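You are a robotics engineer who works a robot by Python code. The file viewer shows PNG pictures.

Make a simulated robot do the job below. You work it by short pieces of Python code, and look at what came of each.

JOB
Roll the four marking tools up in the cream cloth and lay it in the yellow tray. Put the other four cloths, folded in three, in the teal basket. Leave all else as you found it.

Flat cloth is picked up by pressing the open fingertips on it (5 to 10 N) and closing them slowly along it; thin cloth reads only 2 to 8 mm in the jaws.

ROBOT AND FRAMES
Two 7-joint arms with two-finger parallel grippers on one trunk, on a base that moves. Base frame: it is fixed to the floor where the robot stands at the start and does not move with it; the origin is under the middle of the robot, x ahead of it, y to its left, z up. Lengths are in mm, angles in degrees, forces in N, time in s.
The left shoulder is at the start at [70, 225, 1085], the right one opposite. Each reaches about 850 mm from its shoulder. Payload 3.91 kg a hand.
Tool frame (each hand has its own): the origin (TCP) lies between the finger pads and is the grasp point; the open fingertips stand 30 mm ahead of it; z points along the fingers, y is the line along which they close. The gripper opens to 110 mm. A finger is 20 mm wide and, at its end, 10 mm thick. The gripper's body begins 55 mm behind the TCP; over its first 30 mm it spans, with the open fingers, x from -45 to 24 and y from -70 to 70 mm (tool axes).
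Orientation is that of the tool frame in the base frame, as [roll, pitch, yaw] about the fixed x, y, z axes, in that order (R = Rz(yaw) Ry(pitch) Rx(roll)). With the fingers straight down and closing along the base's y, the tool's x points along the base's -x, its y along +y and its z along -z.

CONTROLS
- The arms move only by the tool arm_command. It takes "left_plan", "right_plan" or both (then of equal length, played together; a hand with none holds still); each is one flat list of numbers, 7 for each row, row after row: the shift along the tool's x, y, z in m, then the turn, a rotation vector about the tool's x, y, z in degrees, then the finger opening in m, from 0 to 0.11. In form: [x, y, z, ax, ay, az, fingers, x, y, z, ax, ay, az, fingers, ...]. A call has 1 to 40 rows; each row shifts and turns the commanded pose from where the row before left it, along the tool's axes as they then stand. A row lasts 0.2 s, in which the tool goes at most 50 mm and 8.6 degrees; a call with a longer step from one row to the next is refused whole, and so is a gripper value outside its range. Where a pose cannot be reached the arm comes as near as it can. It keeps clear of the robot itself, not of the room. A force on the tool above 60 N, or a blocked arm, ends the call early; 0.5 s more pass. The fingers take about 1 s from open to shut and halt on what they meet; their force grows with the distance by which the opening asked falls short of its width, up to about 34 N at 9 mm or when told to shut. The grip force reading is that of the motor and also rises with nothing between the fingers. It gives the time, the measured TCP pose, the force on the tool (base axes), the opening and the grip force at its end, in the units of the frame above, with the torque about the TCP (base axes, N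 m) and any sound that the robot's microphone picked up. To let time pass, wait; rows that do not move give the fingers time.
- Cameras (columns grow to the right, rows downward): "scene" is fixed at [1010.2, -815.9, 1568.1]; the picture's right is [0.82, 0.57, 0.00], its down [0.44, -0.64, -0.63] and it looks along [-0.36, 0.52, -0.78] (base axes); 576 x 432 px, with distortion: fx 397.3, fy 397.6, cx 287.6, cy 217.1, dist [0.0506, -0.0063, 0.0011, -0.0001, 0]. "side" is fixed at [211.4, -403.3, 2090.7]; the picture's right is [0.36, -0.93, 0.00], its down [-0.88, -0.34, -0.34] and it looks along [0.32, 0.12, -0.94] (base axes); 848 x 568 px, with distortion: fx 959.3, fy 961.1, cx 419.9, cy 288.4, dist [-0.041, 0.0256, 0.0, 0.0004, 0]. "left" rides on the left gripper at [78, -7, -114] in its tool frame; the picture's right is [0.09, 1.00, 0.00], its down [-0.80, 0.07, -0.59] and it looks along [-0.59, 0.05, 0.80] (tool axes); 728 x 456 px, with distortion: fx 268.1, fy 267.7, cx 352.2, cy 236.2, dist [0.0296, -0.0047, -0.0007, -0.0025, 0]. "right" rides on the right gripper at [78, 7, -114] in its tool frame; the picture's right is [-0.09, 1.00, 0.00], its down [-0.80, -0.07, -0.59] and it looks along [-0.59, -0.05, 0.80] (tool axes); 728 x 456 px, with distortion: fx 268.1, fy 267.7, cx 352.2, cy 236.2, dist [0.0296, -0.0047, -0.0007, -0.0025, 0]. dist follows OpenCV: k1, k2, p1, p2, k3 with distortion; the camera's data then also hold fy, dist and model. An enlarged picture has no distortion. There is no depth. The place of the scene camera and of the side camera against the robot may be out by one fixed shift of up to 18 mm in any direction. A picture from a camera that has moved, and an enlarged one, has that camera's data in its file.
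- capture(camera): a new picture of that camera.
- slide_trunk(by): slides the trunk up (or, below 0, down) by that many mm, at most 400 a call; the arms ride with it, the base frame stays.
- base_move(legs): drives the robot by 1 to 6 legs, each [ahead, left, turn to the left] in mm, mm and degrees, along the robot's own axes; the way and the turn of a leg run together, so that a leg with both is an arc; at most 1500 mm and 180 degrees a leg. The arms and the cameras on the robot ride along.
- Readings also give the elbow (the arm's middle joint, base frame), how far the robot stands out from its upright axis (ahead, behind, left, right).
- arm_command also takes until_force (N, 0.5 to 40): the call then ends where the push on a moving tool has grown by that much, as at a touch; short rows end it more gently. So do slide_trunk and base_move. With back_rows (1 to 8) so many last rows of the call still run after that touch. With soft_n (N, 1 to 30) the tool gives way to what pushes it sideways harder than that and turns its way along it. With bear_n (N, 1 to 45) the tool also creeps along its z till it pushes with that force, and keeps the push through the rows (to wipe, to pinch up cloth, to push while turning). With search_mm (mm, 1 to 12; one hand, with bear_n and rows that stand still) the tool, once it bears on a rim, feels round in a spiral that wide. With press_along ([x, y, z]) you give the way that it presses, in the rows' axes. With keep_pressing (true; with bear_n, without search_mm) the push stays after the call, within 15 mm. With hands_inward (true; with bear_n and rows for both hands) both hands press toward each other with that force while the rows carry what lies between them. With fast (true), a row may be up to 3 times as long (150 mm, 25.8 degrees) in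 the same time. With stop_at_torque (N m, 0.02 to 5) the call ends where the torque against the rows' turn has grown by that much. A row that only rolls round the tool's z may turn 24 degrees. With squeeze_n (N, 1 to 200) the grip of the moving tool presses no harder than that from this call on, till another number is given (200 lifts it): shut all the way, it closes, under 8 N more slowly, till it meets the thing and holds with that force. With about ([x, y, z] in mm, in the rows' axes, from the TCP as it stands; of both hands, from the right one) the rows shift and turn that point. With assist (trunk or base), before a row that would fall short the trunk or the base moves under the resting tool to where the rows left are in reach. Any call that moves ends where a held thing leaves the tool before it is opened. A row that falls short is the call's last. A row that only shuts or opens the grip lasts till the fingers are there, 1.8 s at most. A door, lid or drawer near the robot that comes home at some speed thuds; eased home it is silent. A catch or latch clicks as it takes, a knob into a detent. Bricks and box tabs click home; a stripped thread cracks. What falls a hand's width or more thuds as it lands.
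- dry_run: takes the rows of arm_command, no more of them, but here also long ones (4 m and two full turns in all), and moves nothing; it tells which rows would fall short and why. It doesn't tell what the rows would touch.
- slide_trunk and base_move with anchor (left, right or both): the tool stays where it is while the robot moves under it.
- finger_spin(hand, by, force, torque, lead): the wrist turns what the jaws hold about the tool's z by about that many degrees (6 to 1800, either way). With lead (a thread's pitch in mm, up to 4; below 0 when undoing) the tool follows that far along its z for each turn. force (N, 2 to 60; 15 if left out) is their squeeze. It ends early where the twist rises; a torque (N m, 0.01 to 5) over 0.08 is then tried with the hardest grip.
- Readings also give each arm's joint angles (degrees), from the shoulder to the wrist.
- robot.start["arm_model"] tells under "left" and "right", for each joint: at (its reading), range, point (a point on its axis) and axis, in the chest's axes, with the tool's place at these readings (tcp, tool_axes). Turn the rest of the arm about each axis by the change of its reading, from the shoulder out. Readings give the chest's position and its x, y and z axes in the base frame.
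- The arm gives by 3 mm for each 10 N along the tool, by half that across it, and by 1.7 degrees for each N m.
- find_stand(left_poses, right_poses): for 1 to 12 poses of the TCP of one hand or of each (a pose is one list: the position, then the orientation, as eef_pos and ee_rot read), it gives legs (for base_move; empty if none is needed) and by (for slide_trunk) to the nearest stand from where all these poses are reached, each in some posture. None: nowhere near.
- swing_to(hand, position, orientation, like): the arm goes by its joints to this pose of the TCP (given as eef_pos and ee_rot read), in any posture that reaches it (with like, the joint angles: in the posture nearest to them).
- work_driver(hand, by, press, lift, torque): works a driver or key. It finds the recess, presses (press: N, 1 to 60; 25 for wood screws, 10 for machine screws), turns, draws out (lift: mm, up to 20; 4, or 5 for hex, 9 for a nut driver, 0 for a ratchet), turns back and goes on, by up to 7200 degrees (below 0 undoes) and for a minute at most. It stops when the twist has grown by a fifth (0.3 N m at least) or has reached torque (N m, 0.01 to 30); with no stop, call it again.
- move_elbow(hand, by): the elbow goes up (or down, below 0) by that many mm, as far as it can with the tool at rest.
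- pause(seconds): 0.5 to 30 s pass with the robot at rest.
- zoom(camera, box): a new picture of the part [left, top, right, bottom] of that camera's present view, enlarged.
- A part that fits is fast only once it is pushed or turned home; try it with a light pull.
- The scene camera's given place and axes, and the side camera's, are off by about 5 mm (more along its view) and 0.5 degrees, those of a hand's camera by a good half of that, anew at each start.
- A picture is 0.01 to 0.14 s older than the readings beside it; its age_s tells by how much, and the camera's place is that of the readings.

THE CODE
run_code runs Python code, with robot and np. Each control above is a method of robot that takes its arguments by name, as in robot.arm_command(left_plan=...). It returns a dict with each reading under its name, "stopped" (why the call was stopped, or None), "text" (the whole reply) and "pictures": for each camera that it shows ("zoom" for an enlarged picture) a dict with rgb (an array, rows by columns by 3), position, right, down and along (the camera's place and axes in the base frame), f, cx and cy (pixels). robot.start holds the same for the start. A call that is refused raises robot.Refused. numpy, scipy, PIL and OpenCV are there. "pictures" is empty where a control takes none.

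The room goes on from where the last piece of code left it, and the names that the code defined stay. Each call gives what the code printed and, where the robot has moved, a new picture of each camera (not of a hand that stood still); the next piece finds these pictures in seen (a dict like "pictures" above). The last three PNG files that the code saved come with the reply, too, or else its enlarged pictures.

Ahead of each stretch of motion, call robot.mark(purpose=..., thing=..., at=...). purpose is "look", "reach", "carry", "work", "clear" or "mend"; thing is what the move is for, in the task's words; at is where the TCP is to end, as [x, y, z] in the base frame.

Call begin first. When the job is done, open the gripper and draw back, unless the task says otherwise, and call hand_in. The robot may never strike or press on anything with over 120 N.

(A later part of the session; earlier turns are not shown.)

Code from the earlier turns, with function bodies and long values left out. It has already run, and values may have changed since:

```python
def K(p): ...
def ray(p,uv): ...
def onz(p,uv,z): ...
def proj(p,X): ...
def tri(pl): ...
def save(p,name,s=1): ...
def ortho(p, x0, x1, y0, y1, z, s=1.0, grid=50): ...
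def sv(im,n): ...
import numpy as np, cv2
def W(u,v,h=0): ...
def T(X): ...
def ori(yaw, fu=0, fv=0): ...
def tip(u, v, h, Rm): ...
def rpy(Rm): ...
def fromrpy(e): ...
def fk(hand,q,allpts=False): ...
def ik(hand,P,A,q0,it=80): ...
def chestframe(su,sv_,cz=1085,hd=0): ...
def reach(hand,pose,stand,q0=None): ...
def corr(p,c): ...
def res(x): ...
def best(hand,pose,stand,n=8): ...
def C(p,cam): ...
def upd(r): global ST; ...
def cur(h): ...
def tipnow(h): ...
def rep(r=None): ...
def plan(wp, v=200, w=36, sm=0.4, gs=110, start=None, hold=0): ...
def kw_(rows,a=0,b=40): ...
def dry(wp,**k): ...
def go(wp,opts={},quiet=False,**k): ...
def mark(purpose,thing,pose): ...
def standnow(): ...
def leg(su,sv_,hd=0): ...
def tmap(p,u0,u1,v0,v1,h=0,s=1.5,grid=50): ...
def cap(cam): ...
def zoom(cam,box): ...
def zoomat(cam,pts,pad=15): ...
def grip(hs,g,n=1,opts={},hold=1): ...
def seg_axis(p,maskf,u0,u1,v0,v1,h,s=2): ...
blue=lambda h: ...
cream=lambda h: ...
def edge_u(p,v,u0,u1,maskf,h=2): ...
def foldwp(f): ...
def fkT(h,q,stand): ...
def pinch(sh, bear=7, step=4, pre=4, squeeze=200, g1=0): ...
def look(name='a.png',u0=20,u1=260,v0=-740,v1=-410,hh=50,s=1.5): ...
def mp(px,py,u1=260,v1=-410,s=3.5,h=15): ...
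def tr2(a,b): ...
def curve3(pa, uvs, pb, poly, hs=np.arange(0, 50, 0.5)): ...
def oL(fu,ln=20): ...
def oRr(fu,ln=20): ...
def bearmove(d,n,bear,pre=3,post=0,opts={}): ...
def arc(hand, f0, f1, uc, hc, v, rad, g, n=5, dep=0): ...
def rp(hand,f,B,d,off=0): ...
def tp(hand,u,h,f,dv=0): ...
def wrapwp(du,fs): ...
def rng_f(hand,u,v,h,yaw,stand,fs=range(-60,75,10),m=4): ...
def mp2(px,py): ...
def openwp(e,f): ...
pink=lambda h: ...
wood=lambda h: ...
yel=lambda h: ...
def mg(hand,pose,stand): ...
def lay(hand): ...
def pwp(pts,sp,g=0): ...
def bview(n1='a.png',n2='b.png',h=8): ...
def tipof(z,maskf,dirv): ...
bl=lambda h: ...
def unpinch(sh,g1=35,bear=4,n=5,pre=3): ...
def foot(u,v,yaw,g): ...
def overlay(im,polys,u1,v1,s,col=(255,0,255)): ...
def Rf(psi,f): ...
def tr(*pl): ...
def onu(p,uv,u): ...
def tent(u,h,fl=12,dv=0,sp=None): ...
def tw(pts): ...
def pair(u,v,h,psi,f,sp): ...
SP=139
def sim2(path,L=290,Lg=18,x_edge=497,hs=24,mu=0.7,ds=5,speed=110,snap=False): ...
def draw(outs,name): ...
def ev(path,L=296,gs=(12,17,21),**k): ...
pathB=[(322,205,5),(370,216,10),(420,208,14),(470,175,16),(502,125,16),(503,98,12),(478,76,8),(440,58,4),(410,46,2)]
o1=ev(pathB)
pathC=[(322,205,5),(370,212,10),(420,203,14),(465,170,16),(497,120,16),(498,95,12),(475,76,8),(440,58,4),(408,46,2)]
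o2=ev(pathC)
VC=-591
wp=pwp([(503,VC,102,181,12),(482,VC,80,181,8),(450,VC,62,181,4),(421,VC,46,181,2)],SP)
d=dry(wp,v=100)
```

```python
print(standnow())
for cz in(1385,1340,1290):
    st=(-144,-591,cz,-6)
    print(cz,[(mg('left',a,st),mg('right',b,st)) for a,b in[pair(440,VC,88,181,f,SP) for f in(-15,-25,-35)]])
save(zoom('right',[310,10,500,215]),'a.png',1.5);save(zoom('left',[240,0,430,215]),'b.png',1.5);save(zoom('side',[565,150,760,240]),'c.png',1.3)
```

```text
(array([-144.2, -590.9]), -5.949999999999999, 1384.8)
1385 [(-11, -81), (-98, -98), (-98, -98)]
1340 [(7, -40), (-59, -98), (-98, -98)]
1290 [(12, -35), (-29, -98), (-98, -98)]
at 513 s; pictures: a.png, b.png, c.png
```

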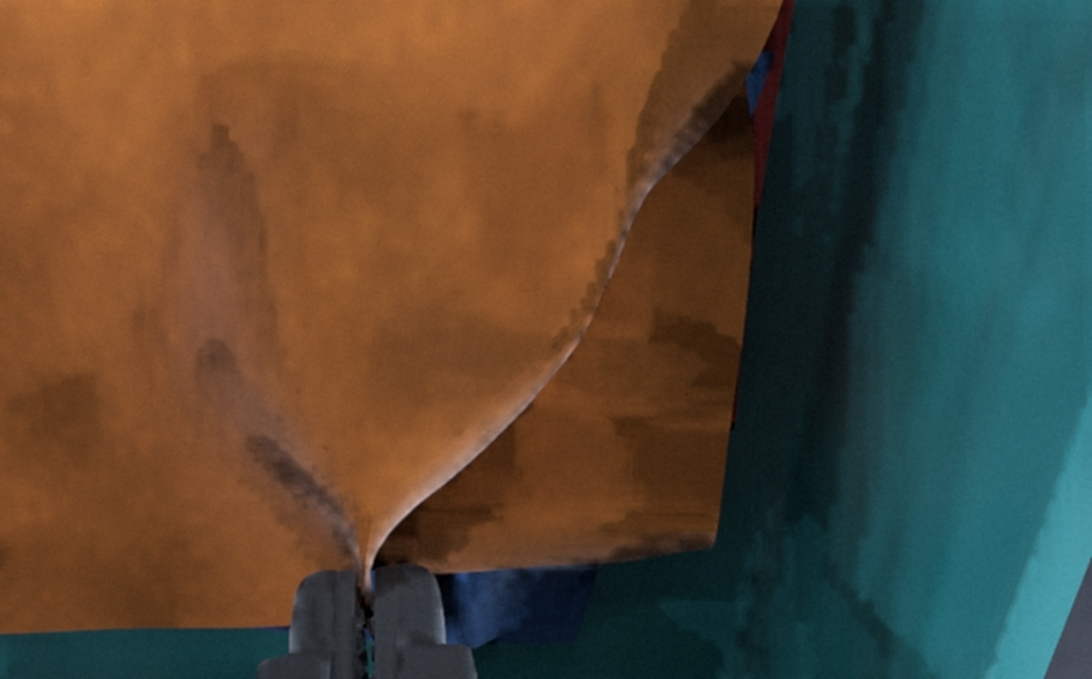

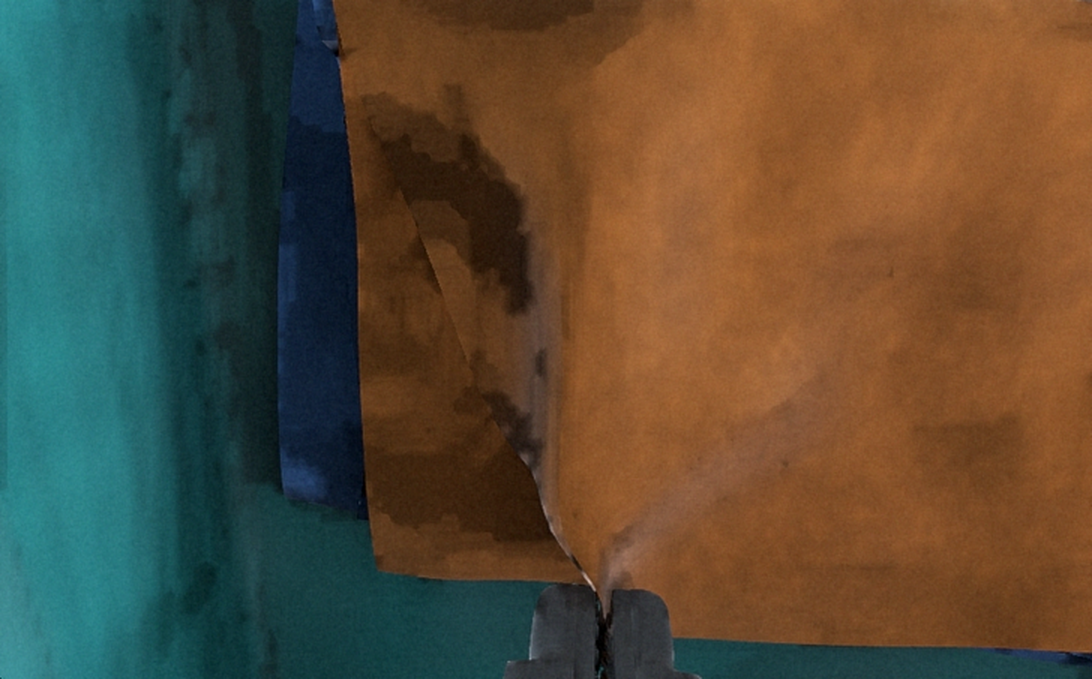

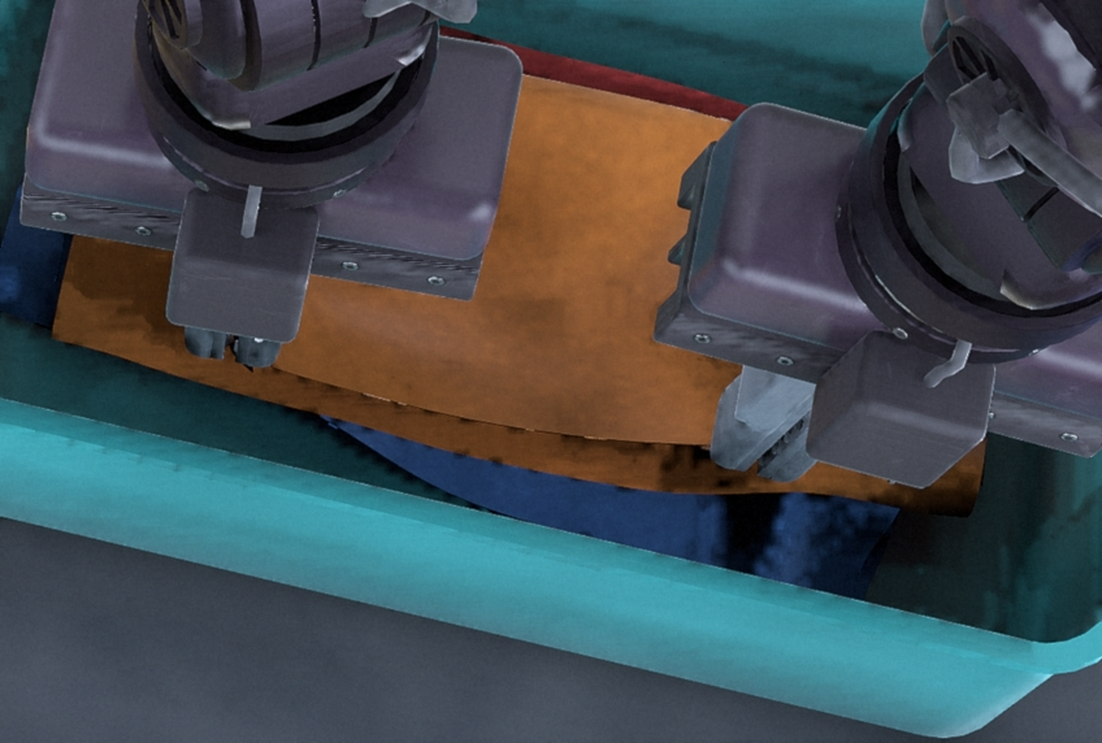

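```python
a,b=pair(422,VC-7,33,181,2,SP);b=tip(423,VC-7-SP/2,46,b[1])
mark('clear','orange cloth (let go of the left corner)',a)
r=go({'left':[(a,0)],'right':[(b,0)]},v=50,quiet=True)
r=unpinch({'left':(0,20)},g1=33,bear=4)
save(zoom('left',[240,0,430,215]),'b.png',1.5)
```

```text
| left joints allow a turn about the tool's z of: [150.0, -350.0]
L tip [ 421.  -508.6   33.1] z [0.03, -0.1, -0.99] F [ 0.5  1.6 -1.4] gap 32.8 g 0.0 q [73, 15, -123, 53, -44, 9, -37]
R tip [ 423.4 -668.1   45.5] z [0.03, 0.11, -0.99] F [0.5 1.8 0.8] gap 1.7 g 19.8 q [69, -9, -127, 27, -48, 20, -46]
at 517 s; pictures: scene, right, left, side, b.png
```

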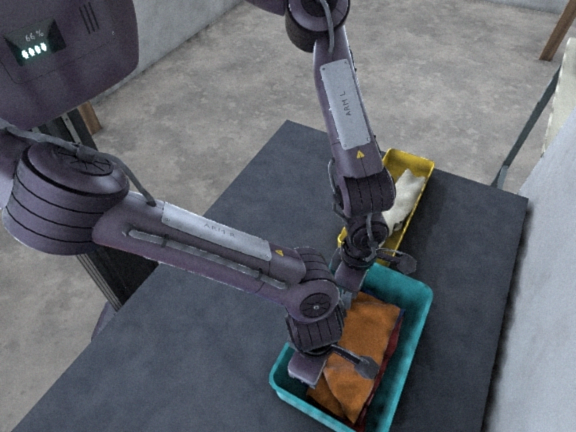

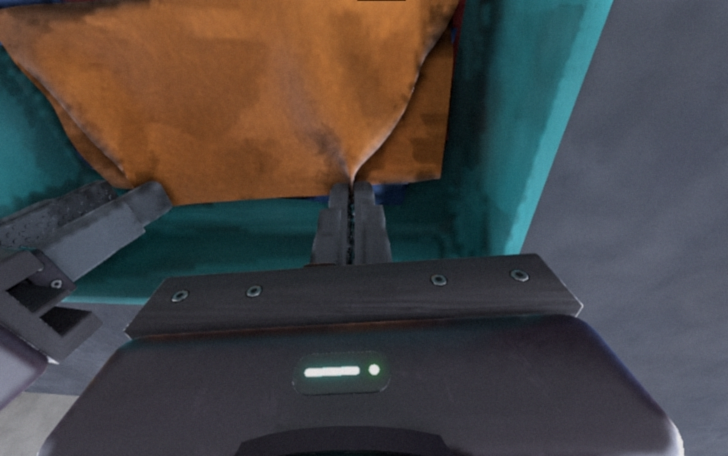

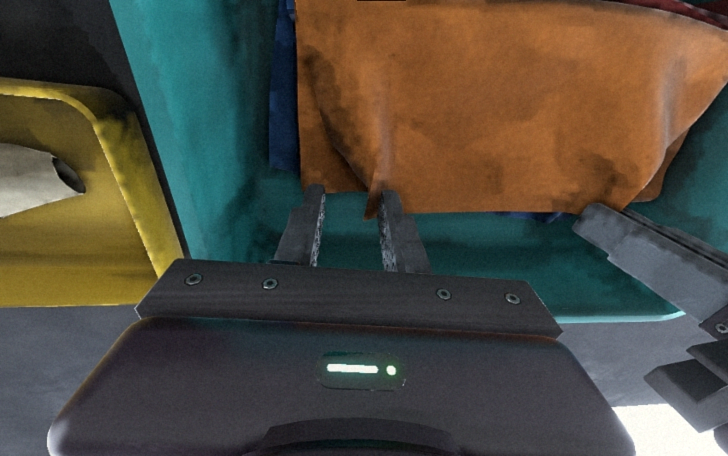

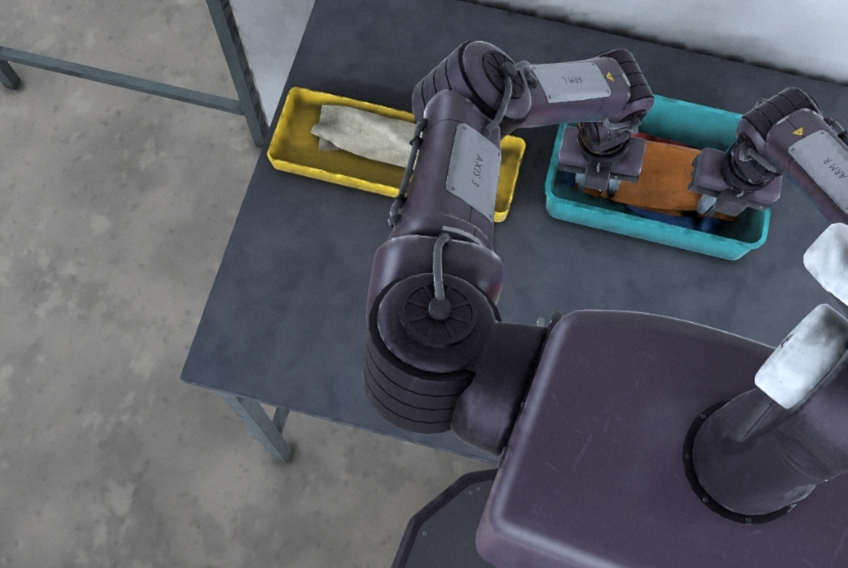

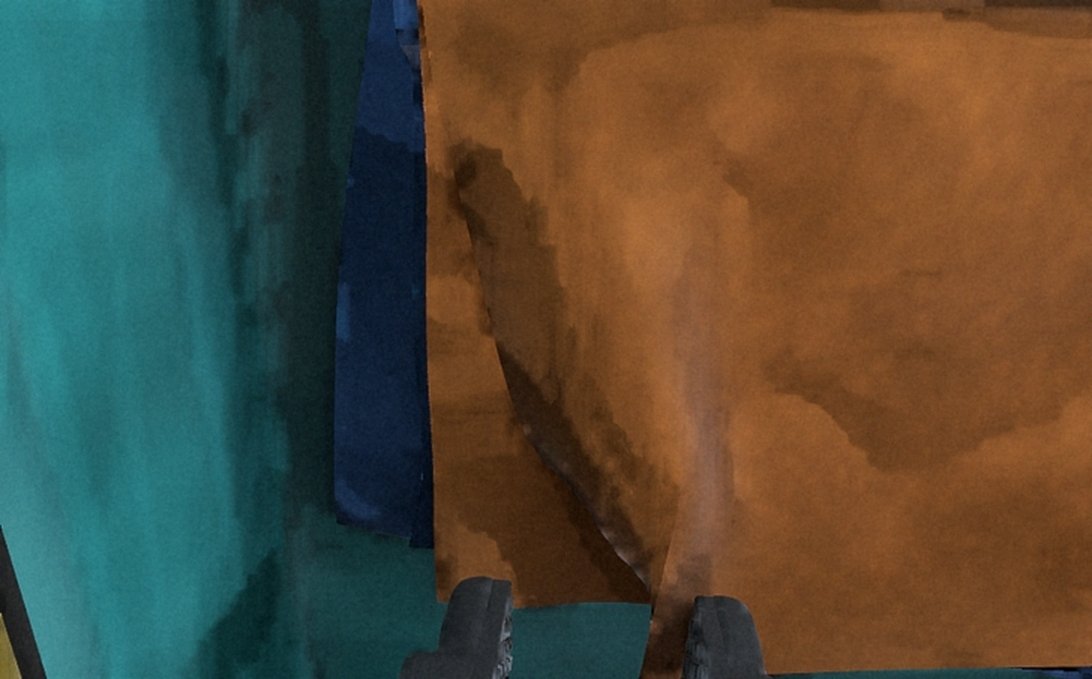

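```python
RL0=cur('left')[1]
wp={'left':[(tip(418,-503,70,RL0),33,100),(tip(400,-470,140,Rf(181,6)),40),(tip(385,-410,175,Rf(181,10)),46),(tip(380,-390,180,Rf(181,10)),46)],
    'right':[(tip(423,-668,46,cur('right')[1]),0),(tip(425,-670,55,ori(181,3,0)),0),(tip(430,-672,70,ori(181,4,-14)),0),(tip(432,-672,74,ori(181,4,-34)),0)]}
d=dry(wp,v=150)
if 'every row' in d['text']:
    mark('work','orange cloth (free the tucked corner)',wp['right'][-1][0])
    r=go(wp,v=150)
    save(zoom('right',[290,10,520,240]),'a.png',1.4);save(zoom('scene',[280,270,420,432]),'b.png',1.8)
```

```text
dry 12 rows: right hand would fall short: row 7, 8, 9, 10, 11 (row 7: the arm would meet the robot's body; short by 4.0 mm and 3.0 degrees; the last pose is in reach with the trunk moved by -200.0 mm; with assist the robot looks for a place from which the rows are in reach)
at 517 s; pictures: scene, side
```

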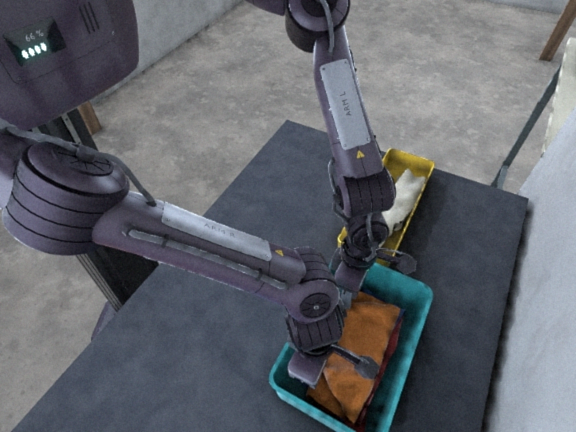

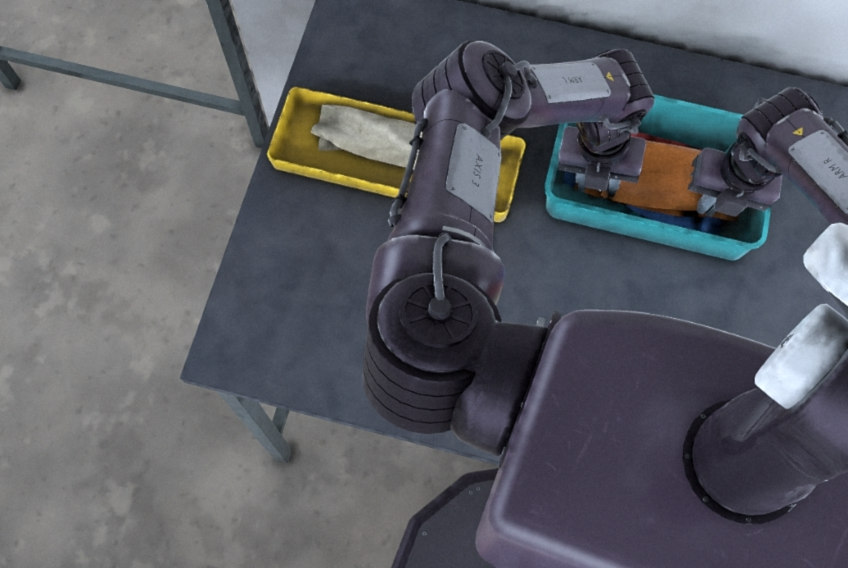

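```python
wp={'left':[(tip(418,-503,70,RL0),33,100),(tip(400,-470,140,Rf(181,6)),40),(tip(385,-395,180,Rf(181,12)),46)]}
d=dry(wp,v=180)
if 'every row' in d['text']:
    mark('clear','orange cloth',wp['left'][-1][0])
    r=go(wp,v=180,quiet=True)
    r=upd(robot.slide_trunk(by=-170,anchor='both'));rep(r);print(standnow())
    for ro in(-34,-28,-22):
        wp={'right':[(tip(425,-670,55,ori(181,3,0)),0),(tip(430,-672,70,ori(181,4,-14)),0),(tip(432,-672,74,ori(181,4,ro)),0)]}
        d=dry(wp,v=150)
        if 'every row' in d['text']:break
    print(ro)
    save(cap('right'),'a.png',1.3)
```

```text
dry 9 rows: every row is in reach
L tip [ 385.3 -394.2  180.6] z [0.21, 0.0, -0.98] F [ 2.1  2.7 -0.9] gap 47.0 g 0.0 q [116, 52, -116, 109, -74, 2, -28]
R tip [ 421.4 -668.2   47.8] z [0.02, 0.1, -0.99] F [-0.3  0.7 -0.9] gap 1.7 g 21.0 q [91, 7, -114, 62, -63, 14, -39]
(array([-144.2, -590.9]), -5.949999999999999, 1216.1)
dry 8 rows: right hand would fall short: row 6, 7 (row 6: the arm would meet the robot's body; short by 3.0 mm and 6.0 degrees; another posture of the arm reaches the last pose; with assist the robot looks for a place from which the rows are in reach)
dry 7 rows: right hand would fall short: row 6 (row 6: the arm would meet the robot's body; short by 2.0 mm and 5.0 degrees; another posture of the arm reaches the last pose; with assist the robot looks for a place from which the rows are in reach)
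dry 6 rows: every row is in reach
-22
at 523 s; pictures: scene, left, side, a.png
```

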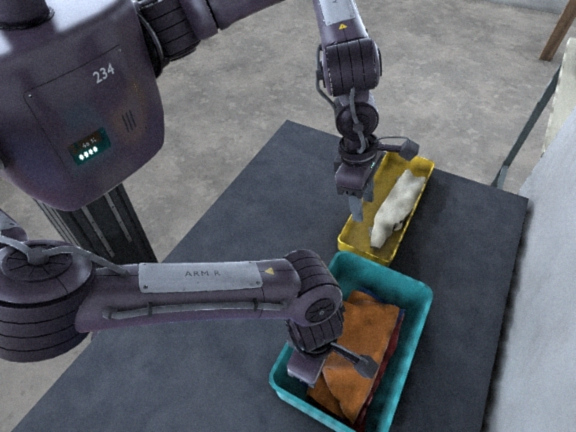

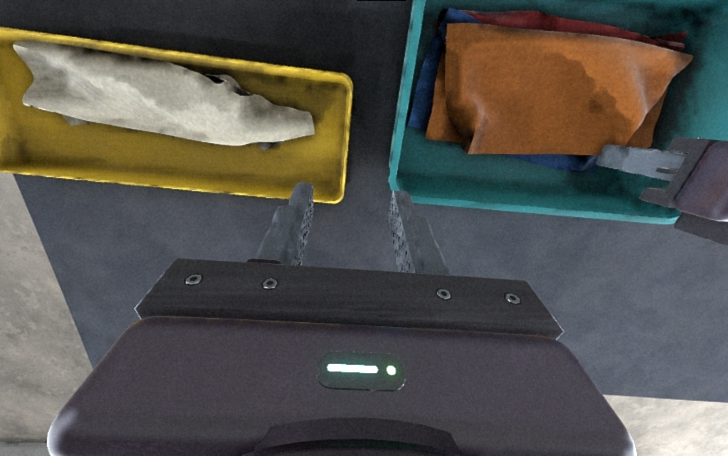

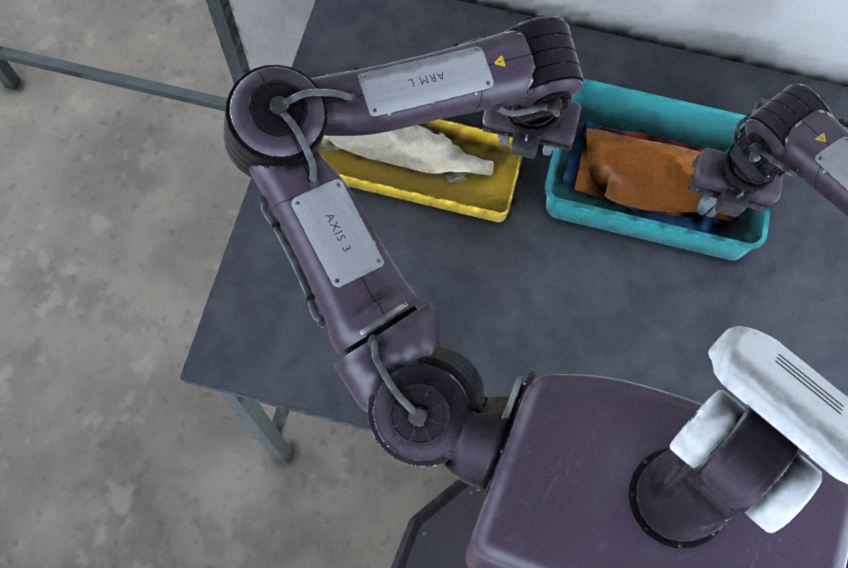

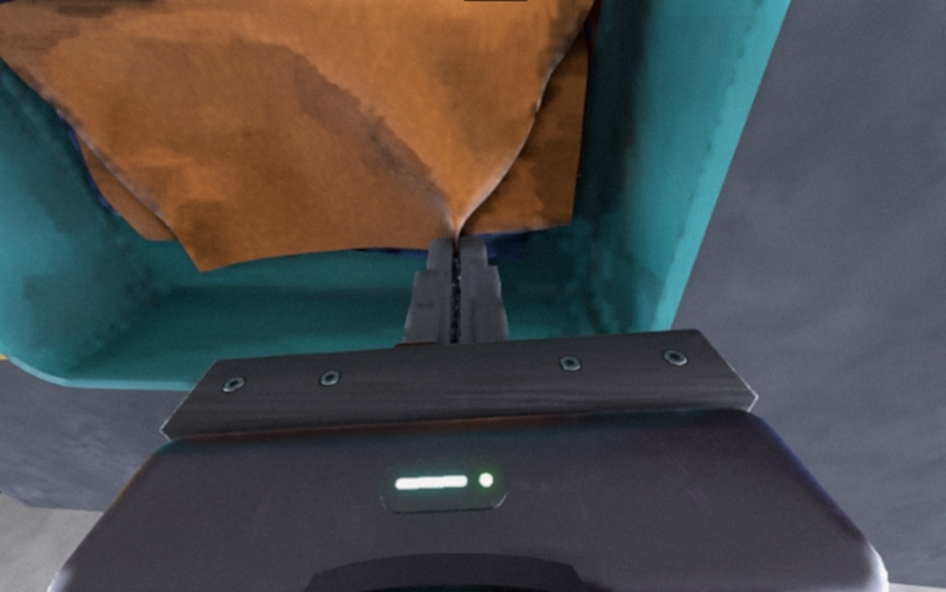

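```python
mark('work','orange cloth (free the tucked corner)',wp['right'][-1][0])
r=go(wp,v=150)
save(zoom('right',[290,10,520,240]),'a.png',1.4);save(zoom('scene',[280,270,420,432]),'b.png',1.8);save(zoom('left',[410,0,728,200]),'c.png',1.6)
```

```text
| right joints allow a turn about the tool's z of: [210.0, -20.0]
L tip [ 385.2 -394.3  180. ] z [0.21, 0.0, -0.98] F [ 3.9  3.  -0.4] gap 47.0 g 0.1 q [116, 52, -116, 109, -74, 2, -28]
R tip [ 433.8 -670.8   71.4] z [0.07, -0.36, -0.93] F [-1.8  0.3 -0.4] gap 1.7 g 19.8 q [91, -21, -129, 35, -81, 15, -40]
at 526 s; pictures: scene, right, side, a.png, b.png, c.png
```

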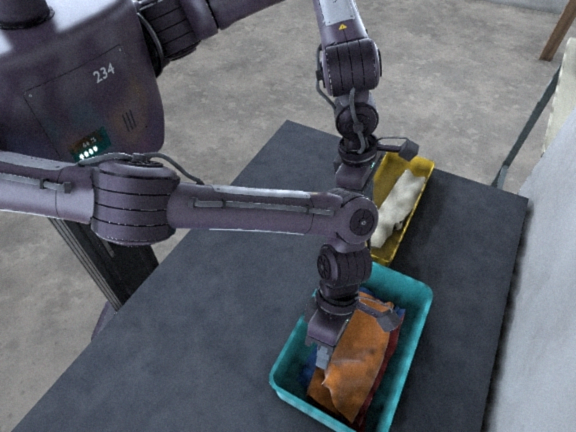

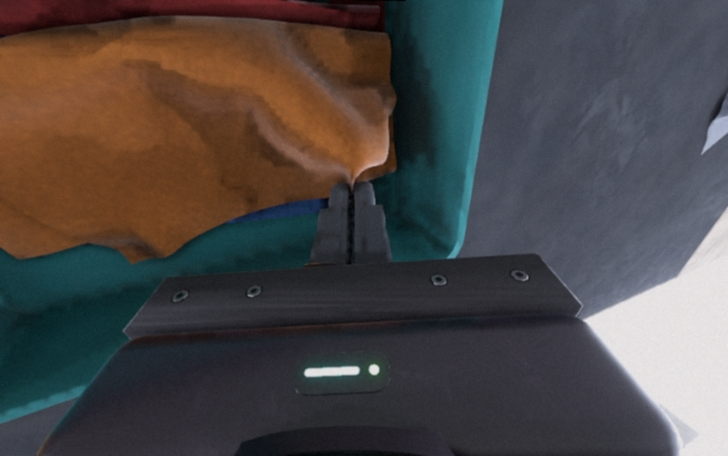

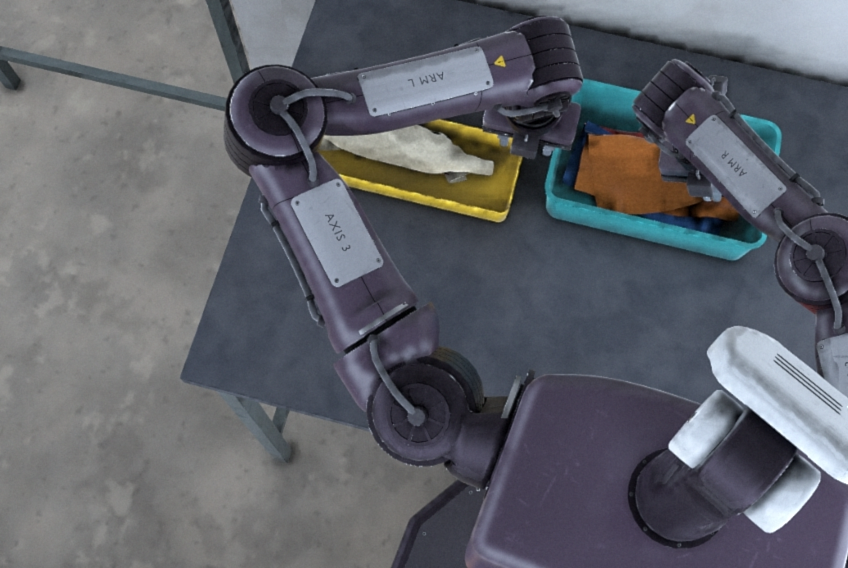

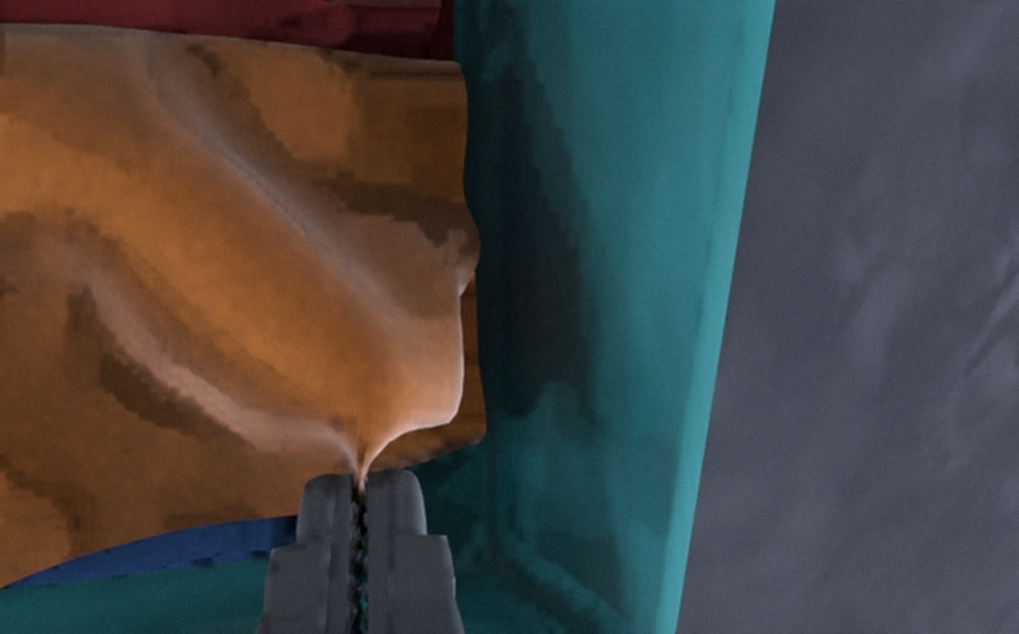

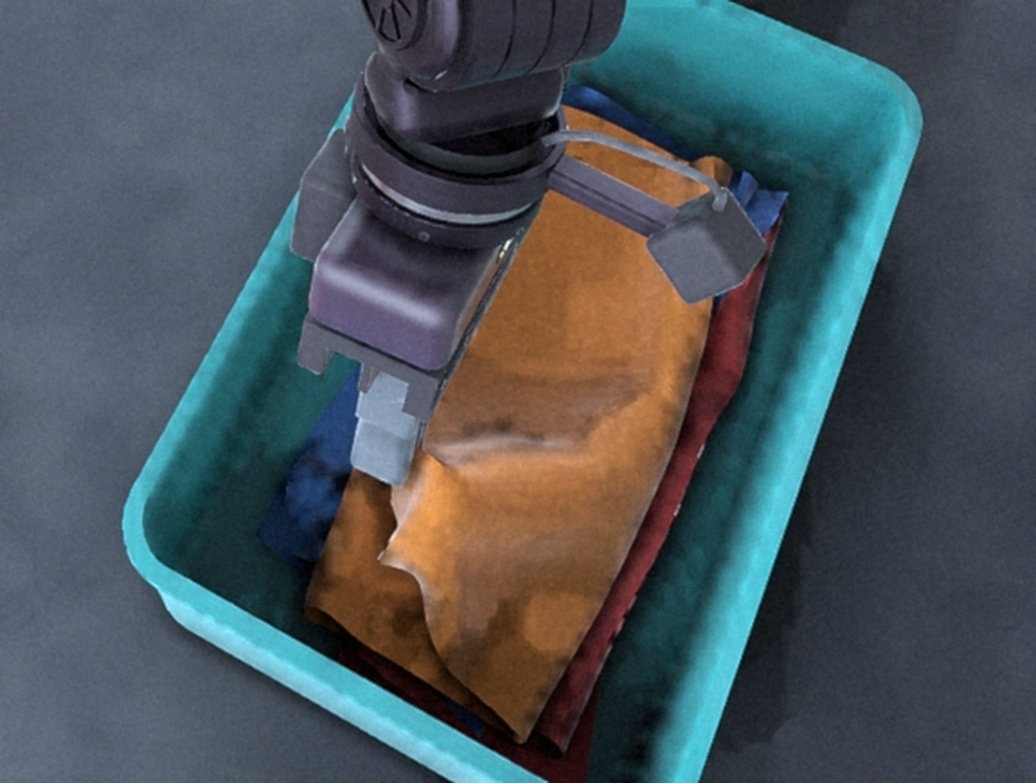

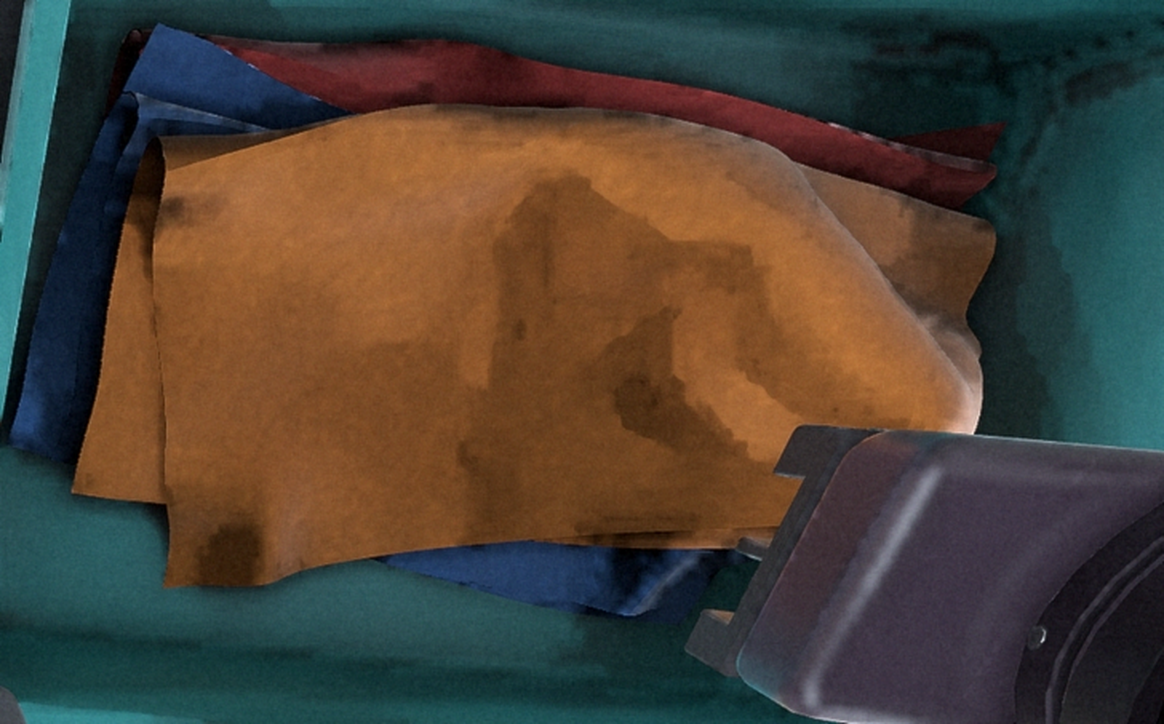

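```python
wp={'right':[(tip(428,-664,52,ori(181,3,-20)),0),(tip(425,-652,35,ori(181,2,-14)),0,50)]}
d=dry(wp,v=70)
if 'every row' in d['text']:
    mark('carry','orange cloth',wp['right'][-1][0])
    r=go(wp,v=70,quiet=True)
    save(zoom('right',[290,10,520,240]),'a.png',1.2)
    wp={'right':[(tip(425,-662,36,ori(181,2,-13)),26,25),(tip(423,-668,70,ori(181,3,-6)),36,100),(tip(410,-690,150,ori(172,6,0)),46)]}
    mark('clear','orange cloth',wp['right'][-1][0])
    r=go(wp,v=170,gs=60)
    bview('b.png','c.png',h=32)
```

```text
dry 6 rows: every row is in reach
  | right joints allow a turn about the tool's z of: [200.0, -170.0]
L tip [ 385.2 -394.3  179.9] z [0.21, 0.0, -0.98] F [0.3 1.7 0.2] gap 47.0 g 0.0 q [116, 52, -116, 109, -74, 2, -28]
R tip [ 410.  -689.9  149.8] z [0.11, -0.0, -0.99] F [-0.4  1.1 -0.2] gap 46.1 g 0.1 q [104, 12, -111, 77, -72, 12, -23]
at 531 s; pictures: scene, right, side, a.png, c.png, b.png
```

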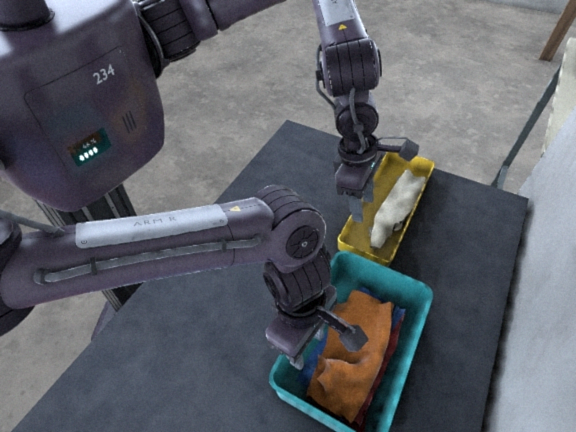

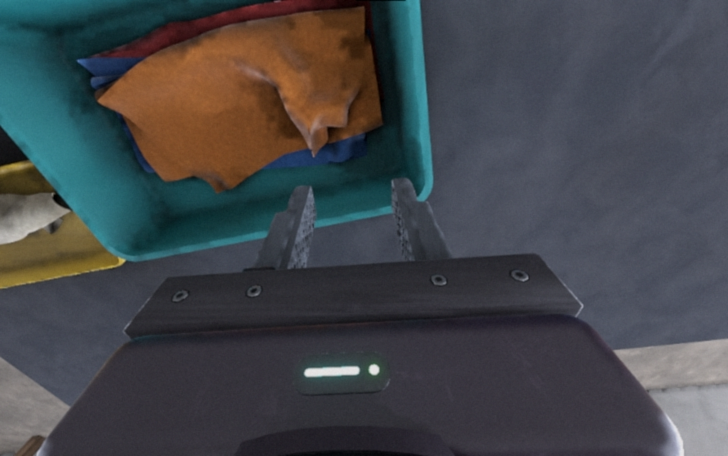

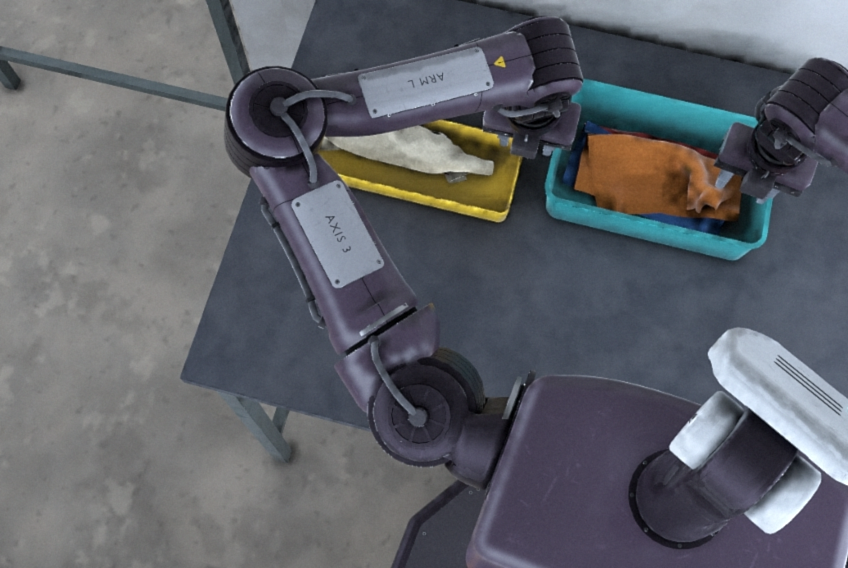

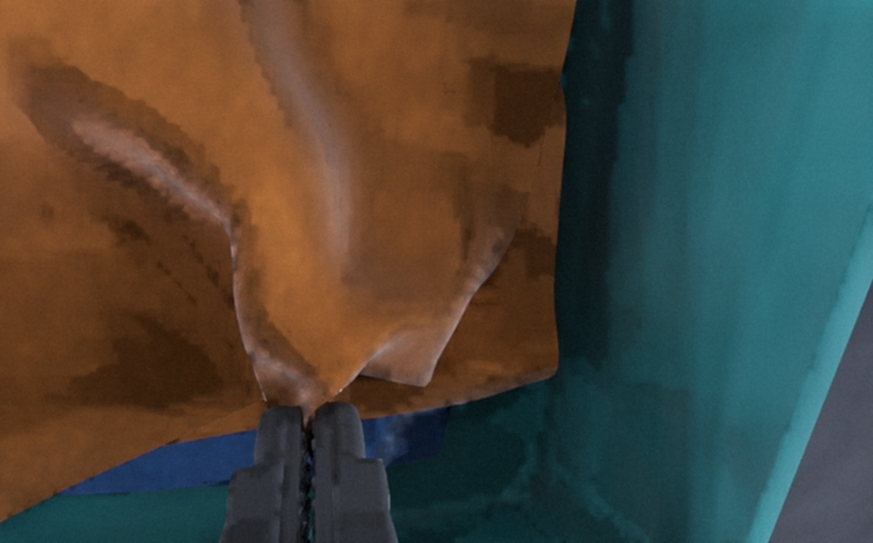

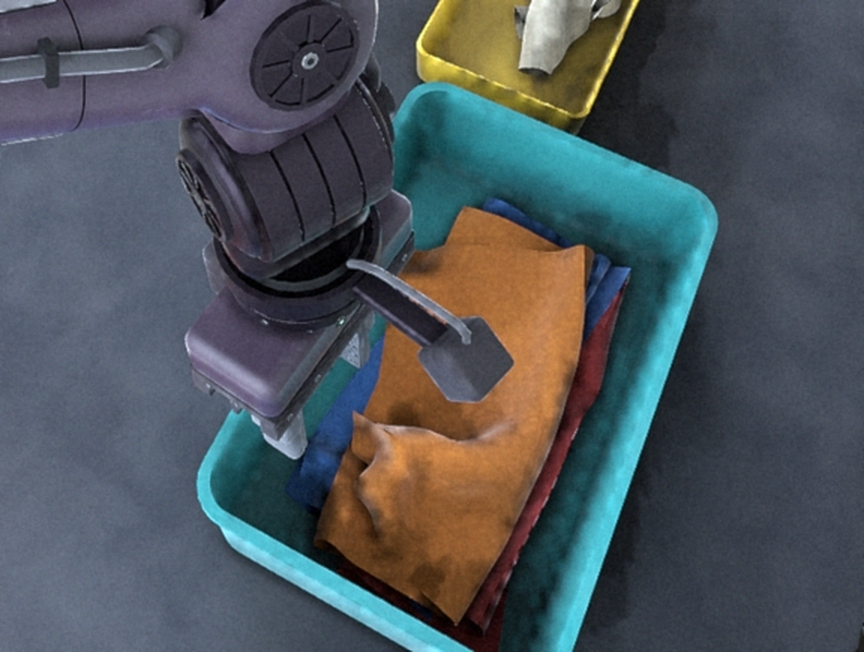

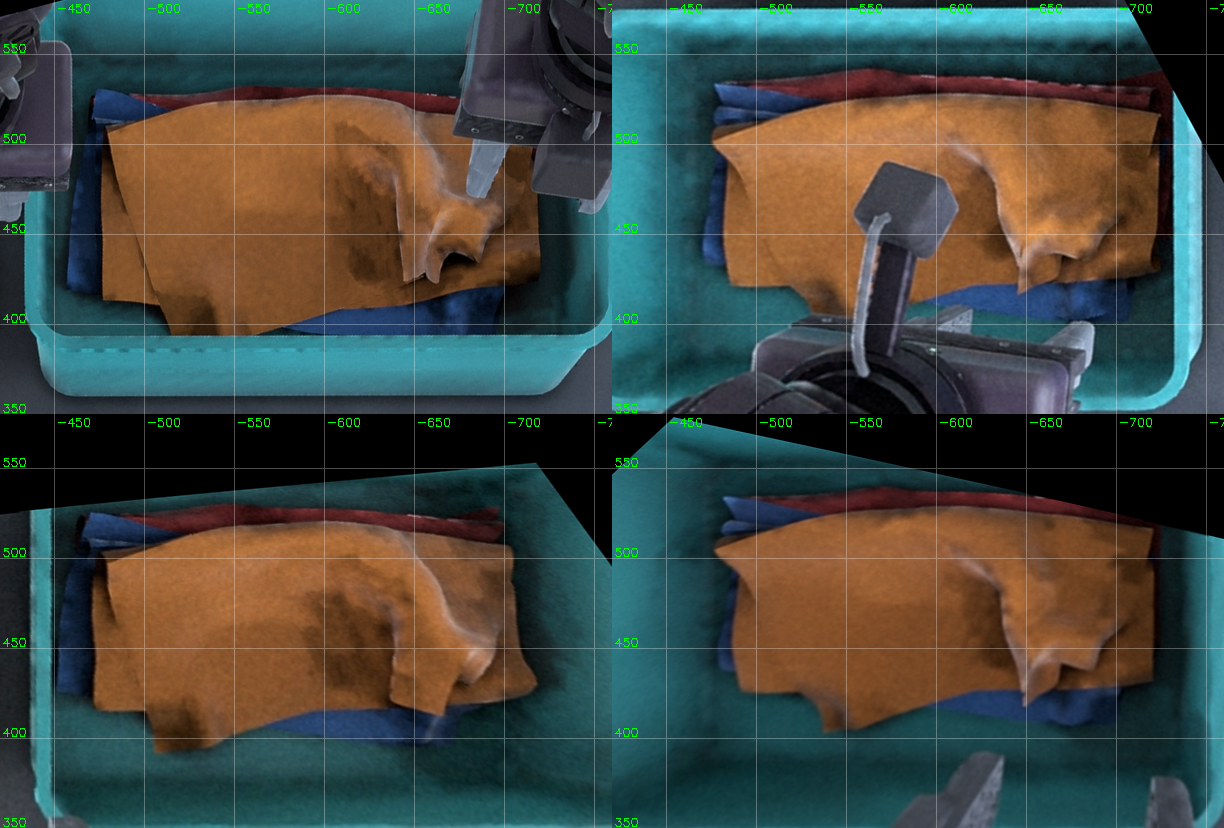

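```python
zl=zoom('left',[420,60,600,190]);zr=zoom('right',[120,100,300,210]);zd=zoom('side',[570,165,680,230])
save(zl,'a.png',1.3);save(zr,'b.png',1.3);save(zd,'c.png',1.2)
```

```text
at 531 s; pictures: a.png, b.png, c.png
```

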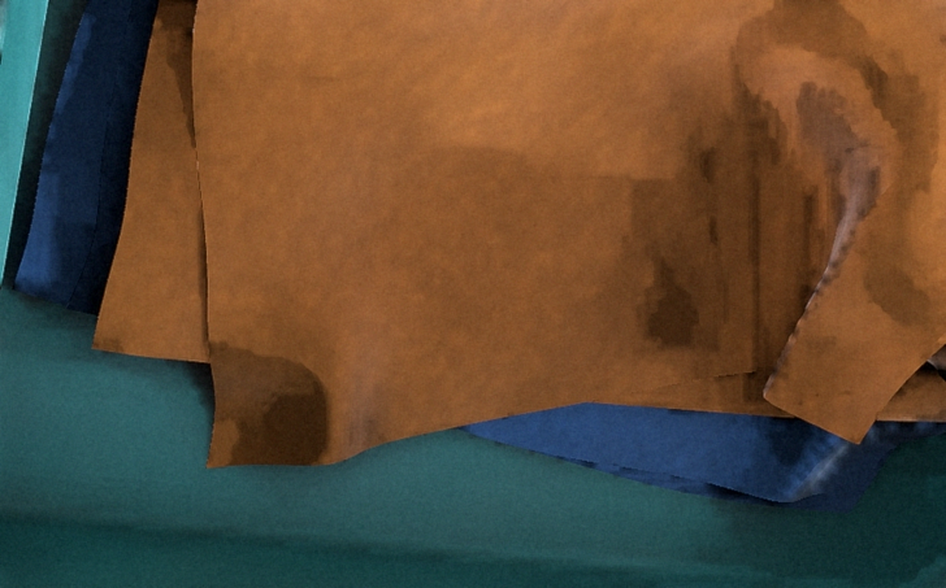

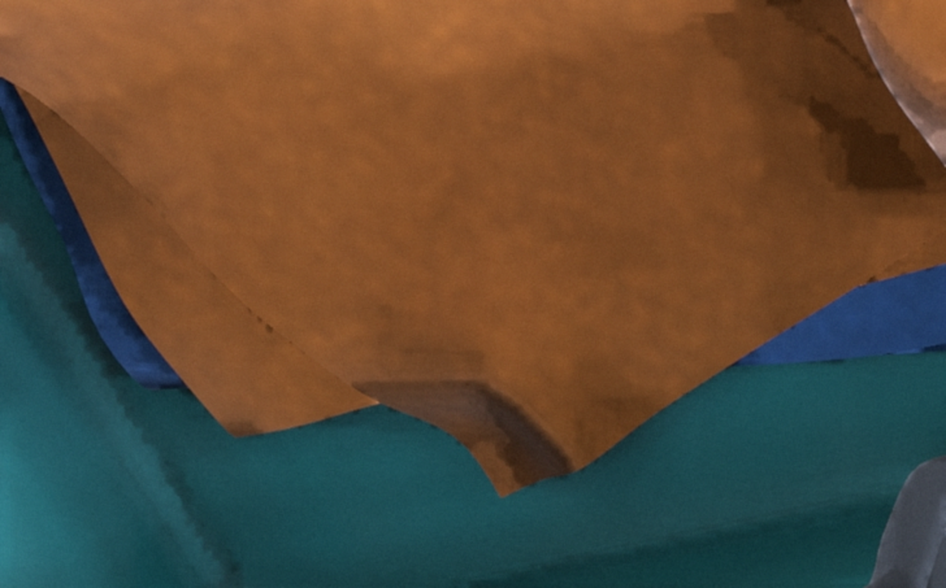

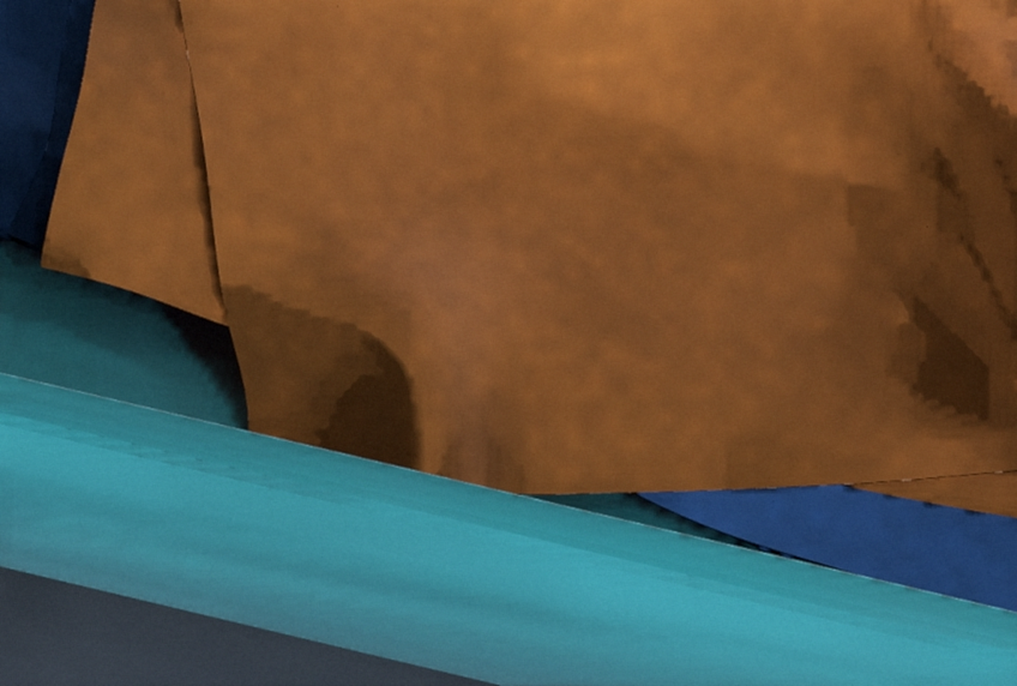

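```python
f=lambda *a:[x/1.3 for x in a]
g_=lambda *a:[x/1.2 for x in a]
print('corner',tr((zl,f(208,467)),(zr,f(503,497))))
print('edge pt',tr((zl,f(335,462)),(zr,f(578,470))))
print('fold left end',tr((zl,f(93,348)),(zr,f(234,436)),(zd,g_(42,267))))
print('cross left',tr((zl,f(211,363)),(zr,f(380,404)),(zd,g_(229,326))))
print('cross right',tr((zl,f(587,403)),(zr,f(862,286)),(zd,g_(848,486))))
pL=cap('left');pR=cap('right');pD=cap('side')
zr2=zoom('right',[270,70,400,170]);zl2=zoom('left',[550,70,680,170]);zd2=zoom('side',[670,150,750,230]);zs2=zoom('scene',[295,340,375,430])
sv(np.hstack([zl2['rgb'],zr2['rgb']]),'a.png');save(zd2,'b.png');save(zs2,'c.png',1.5)
```

```text
corner (array([ 390.9, -518.7,    0.4]), [3.6, 3.6])
edge pt (array([ 396.8, -546. ,   14.4]), [3.4, 3.4])
fold left end (array([ 419.6, -478.3,   15.4]), [4.9, 3.3, 1.9])
cross left (array([ 418.7, -509.9,   12.3]), [4.7, 3.2, 1.9])
cross right (array([ 418.7, -613.7,    6.5]), [5.0, 3.0, 2.5])
at 531 s; pictures: a.png, b.png, c.png
```

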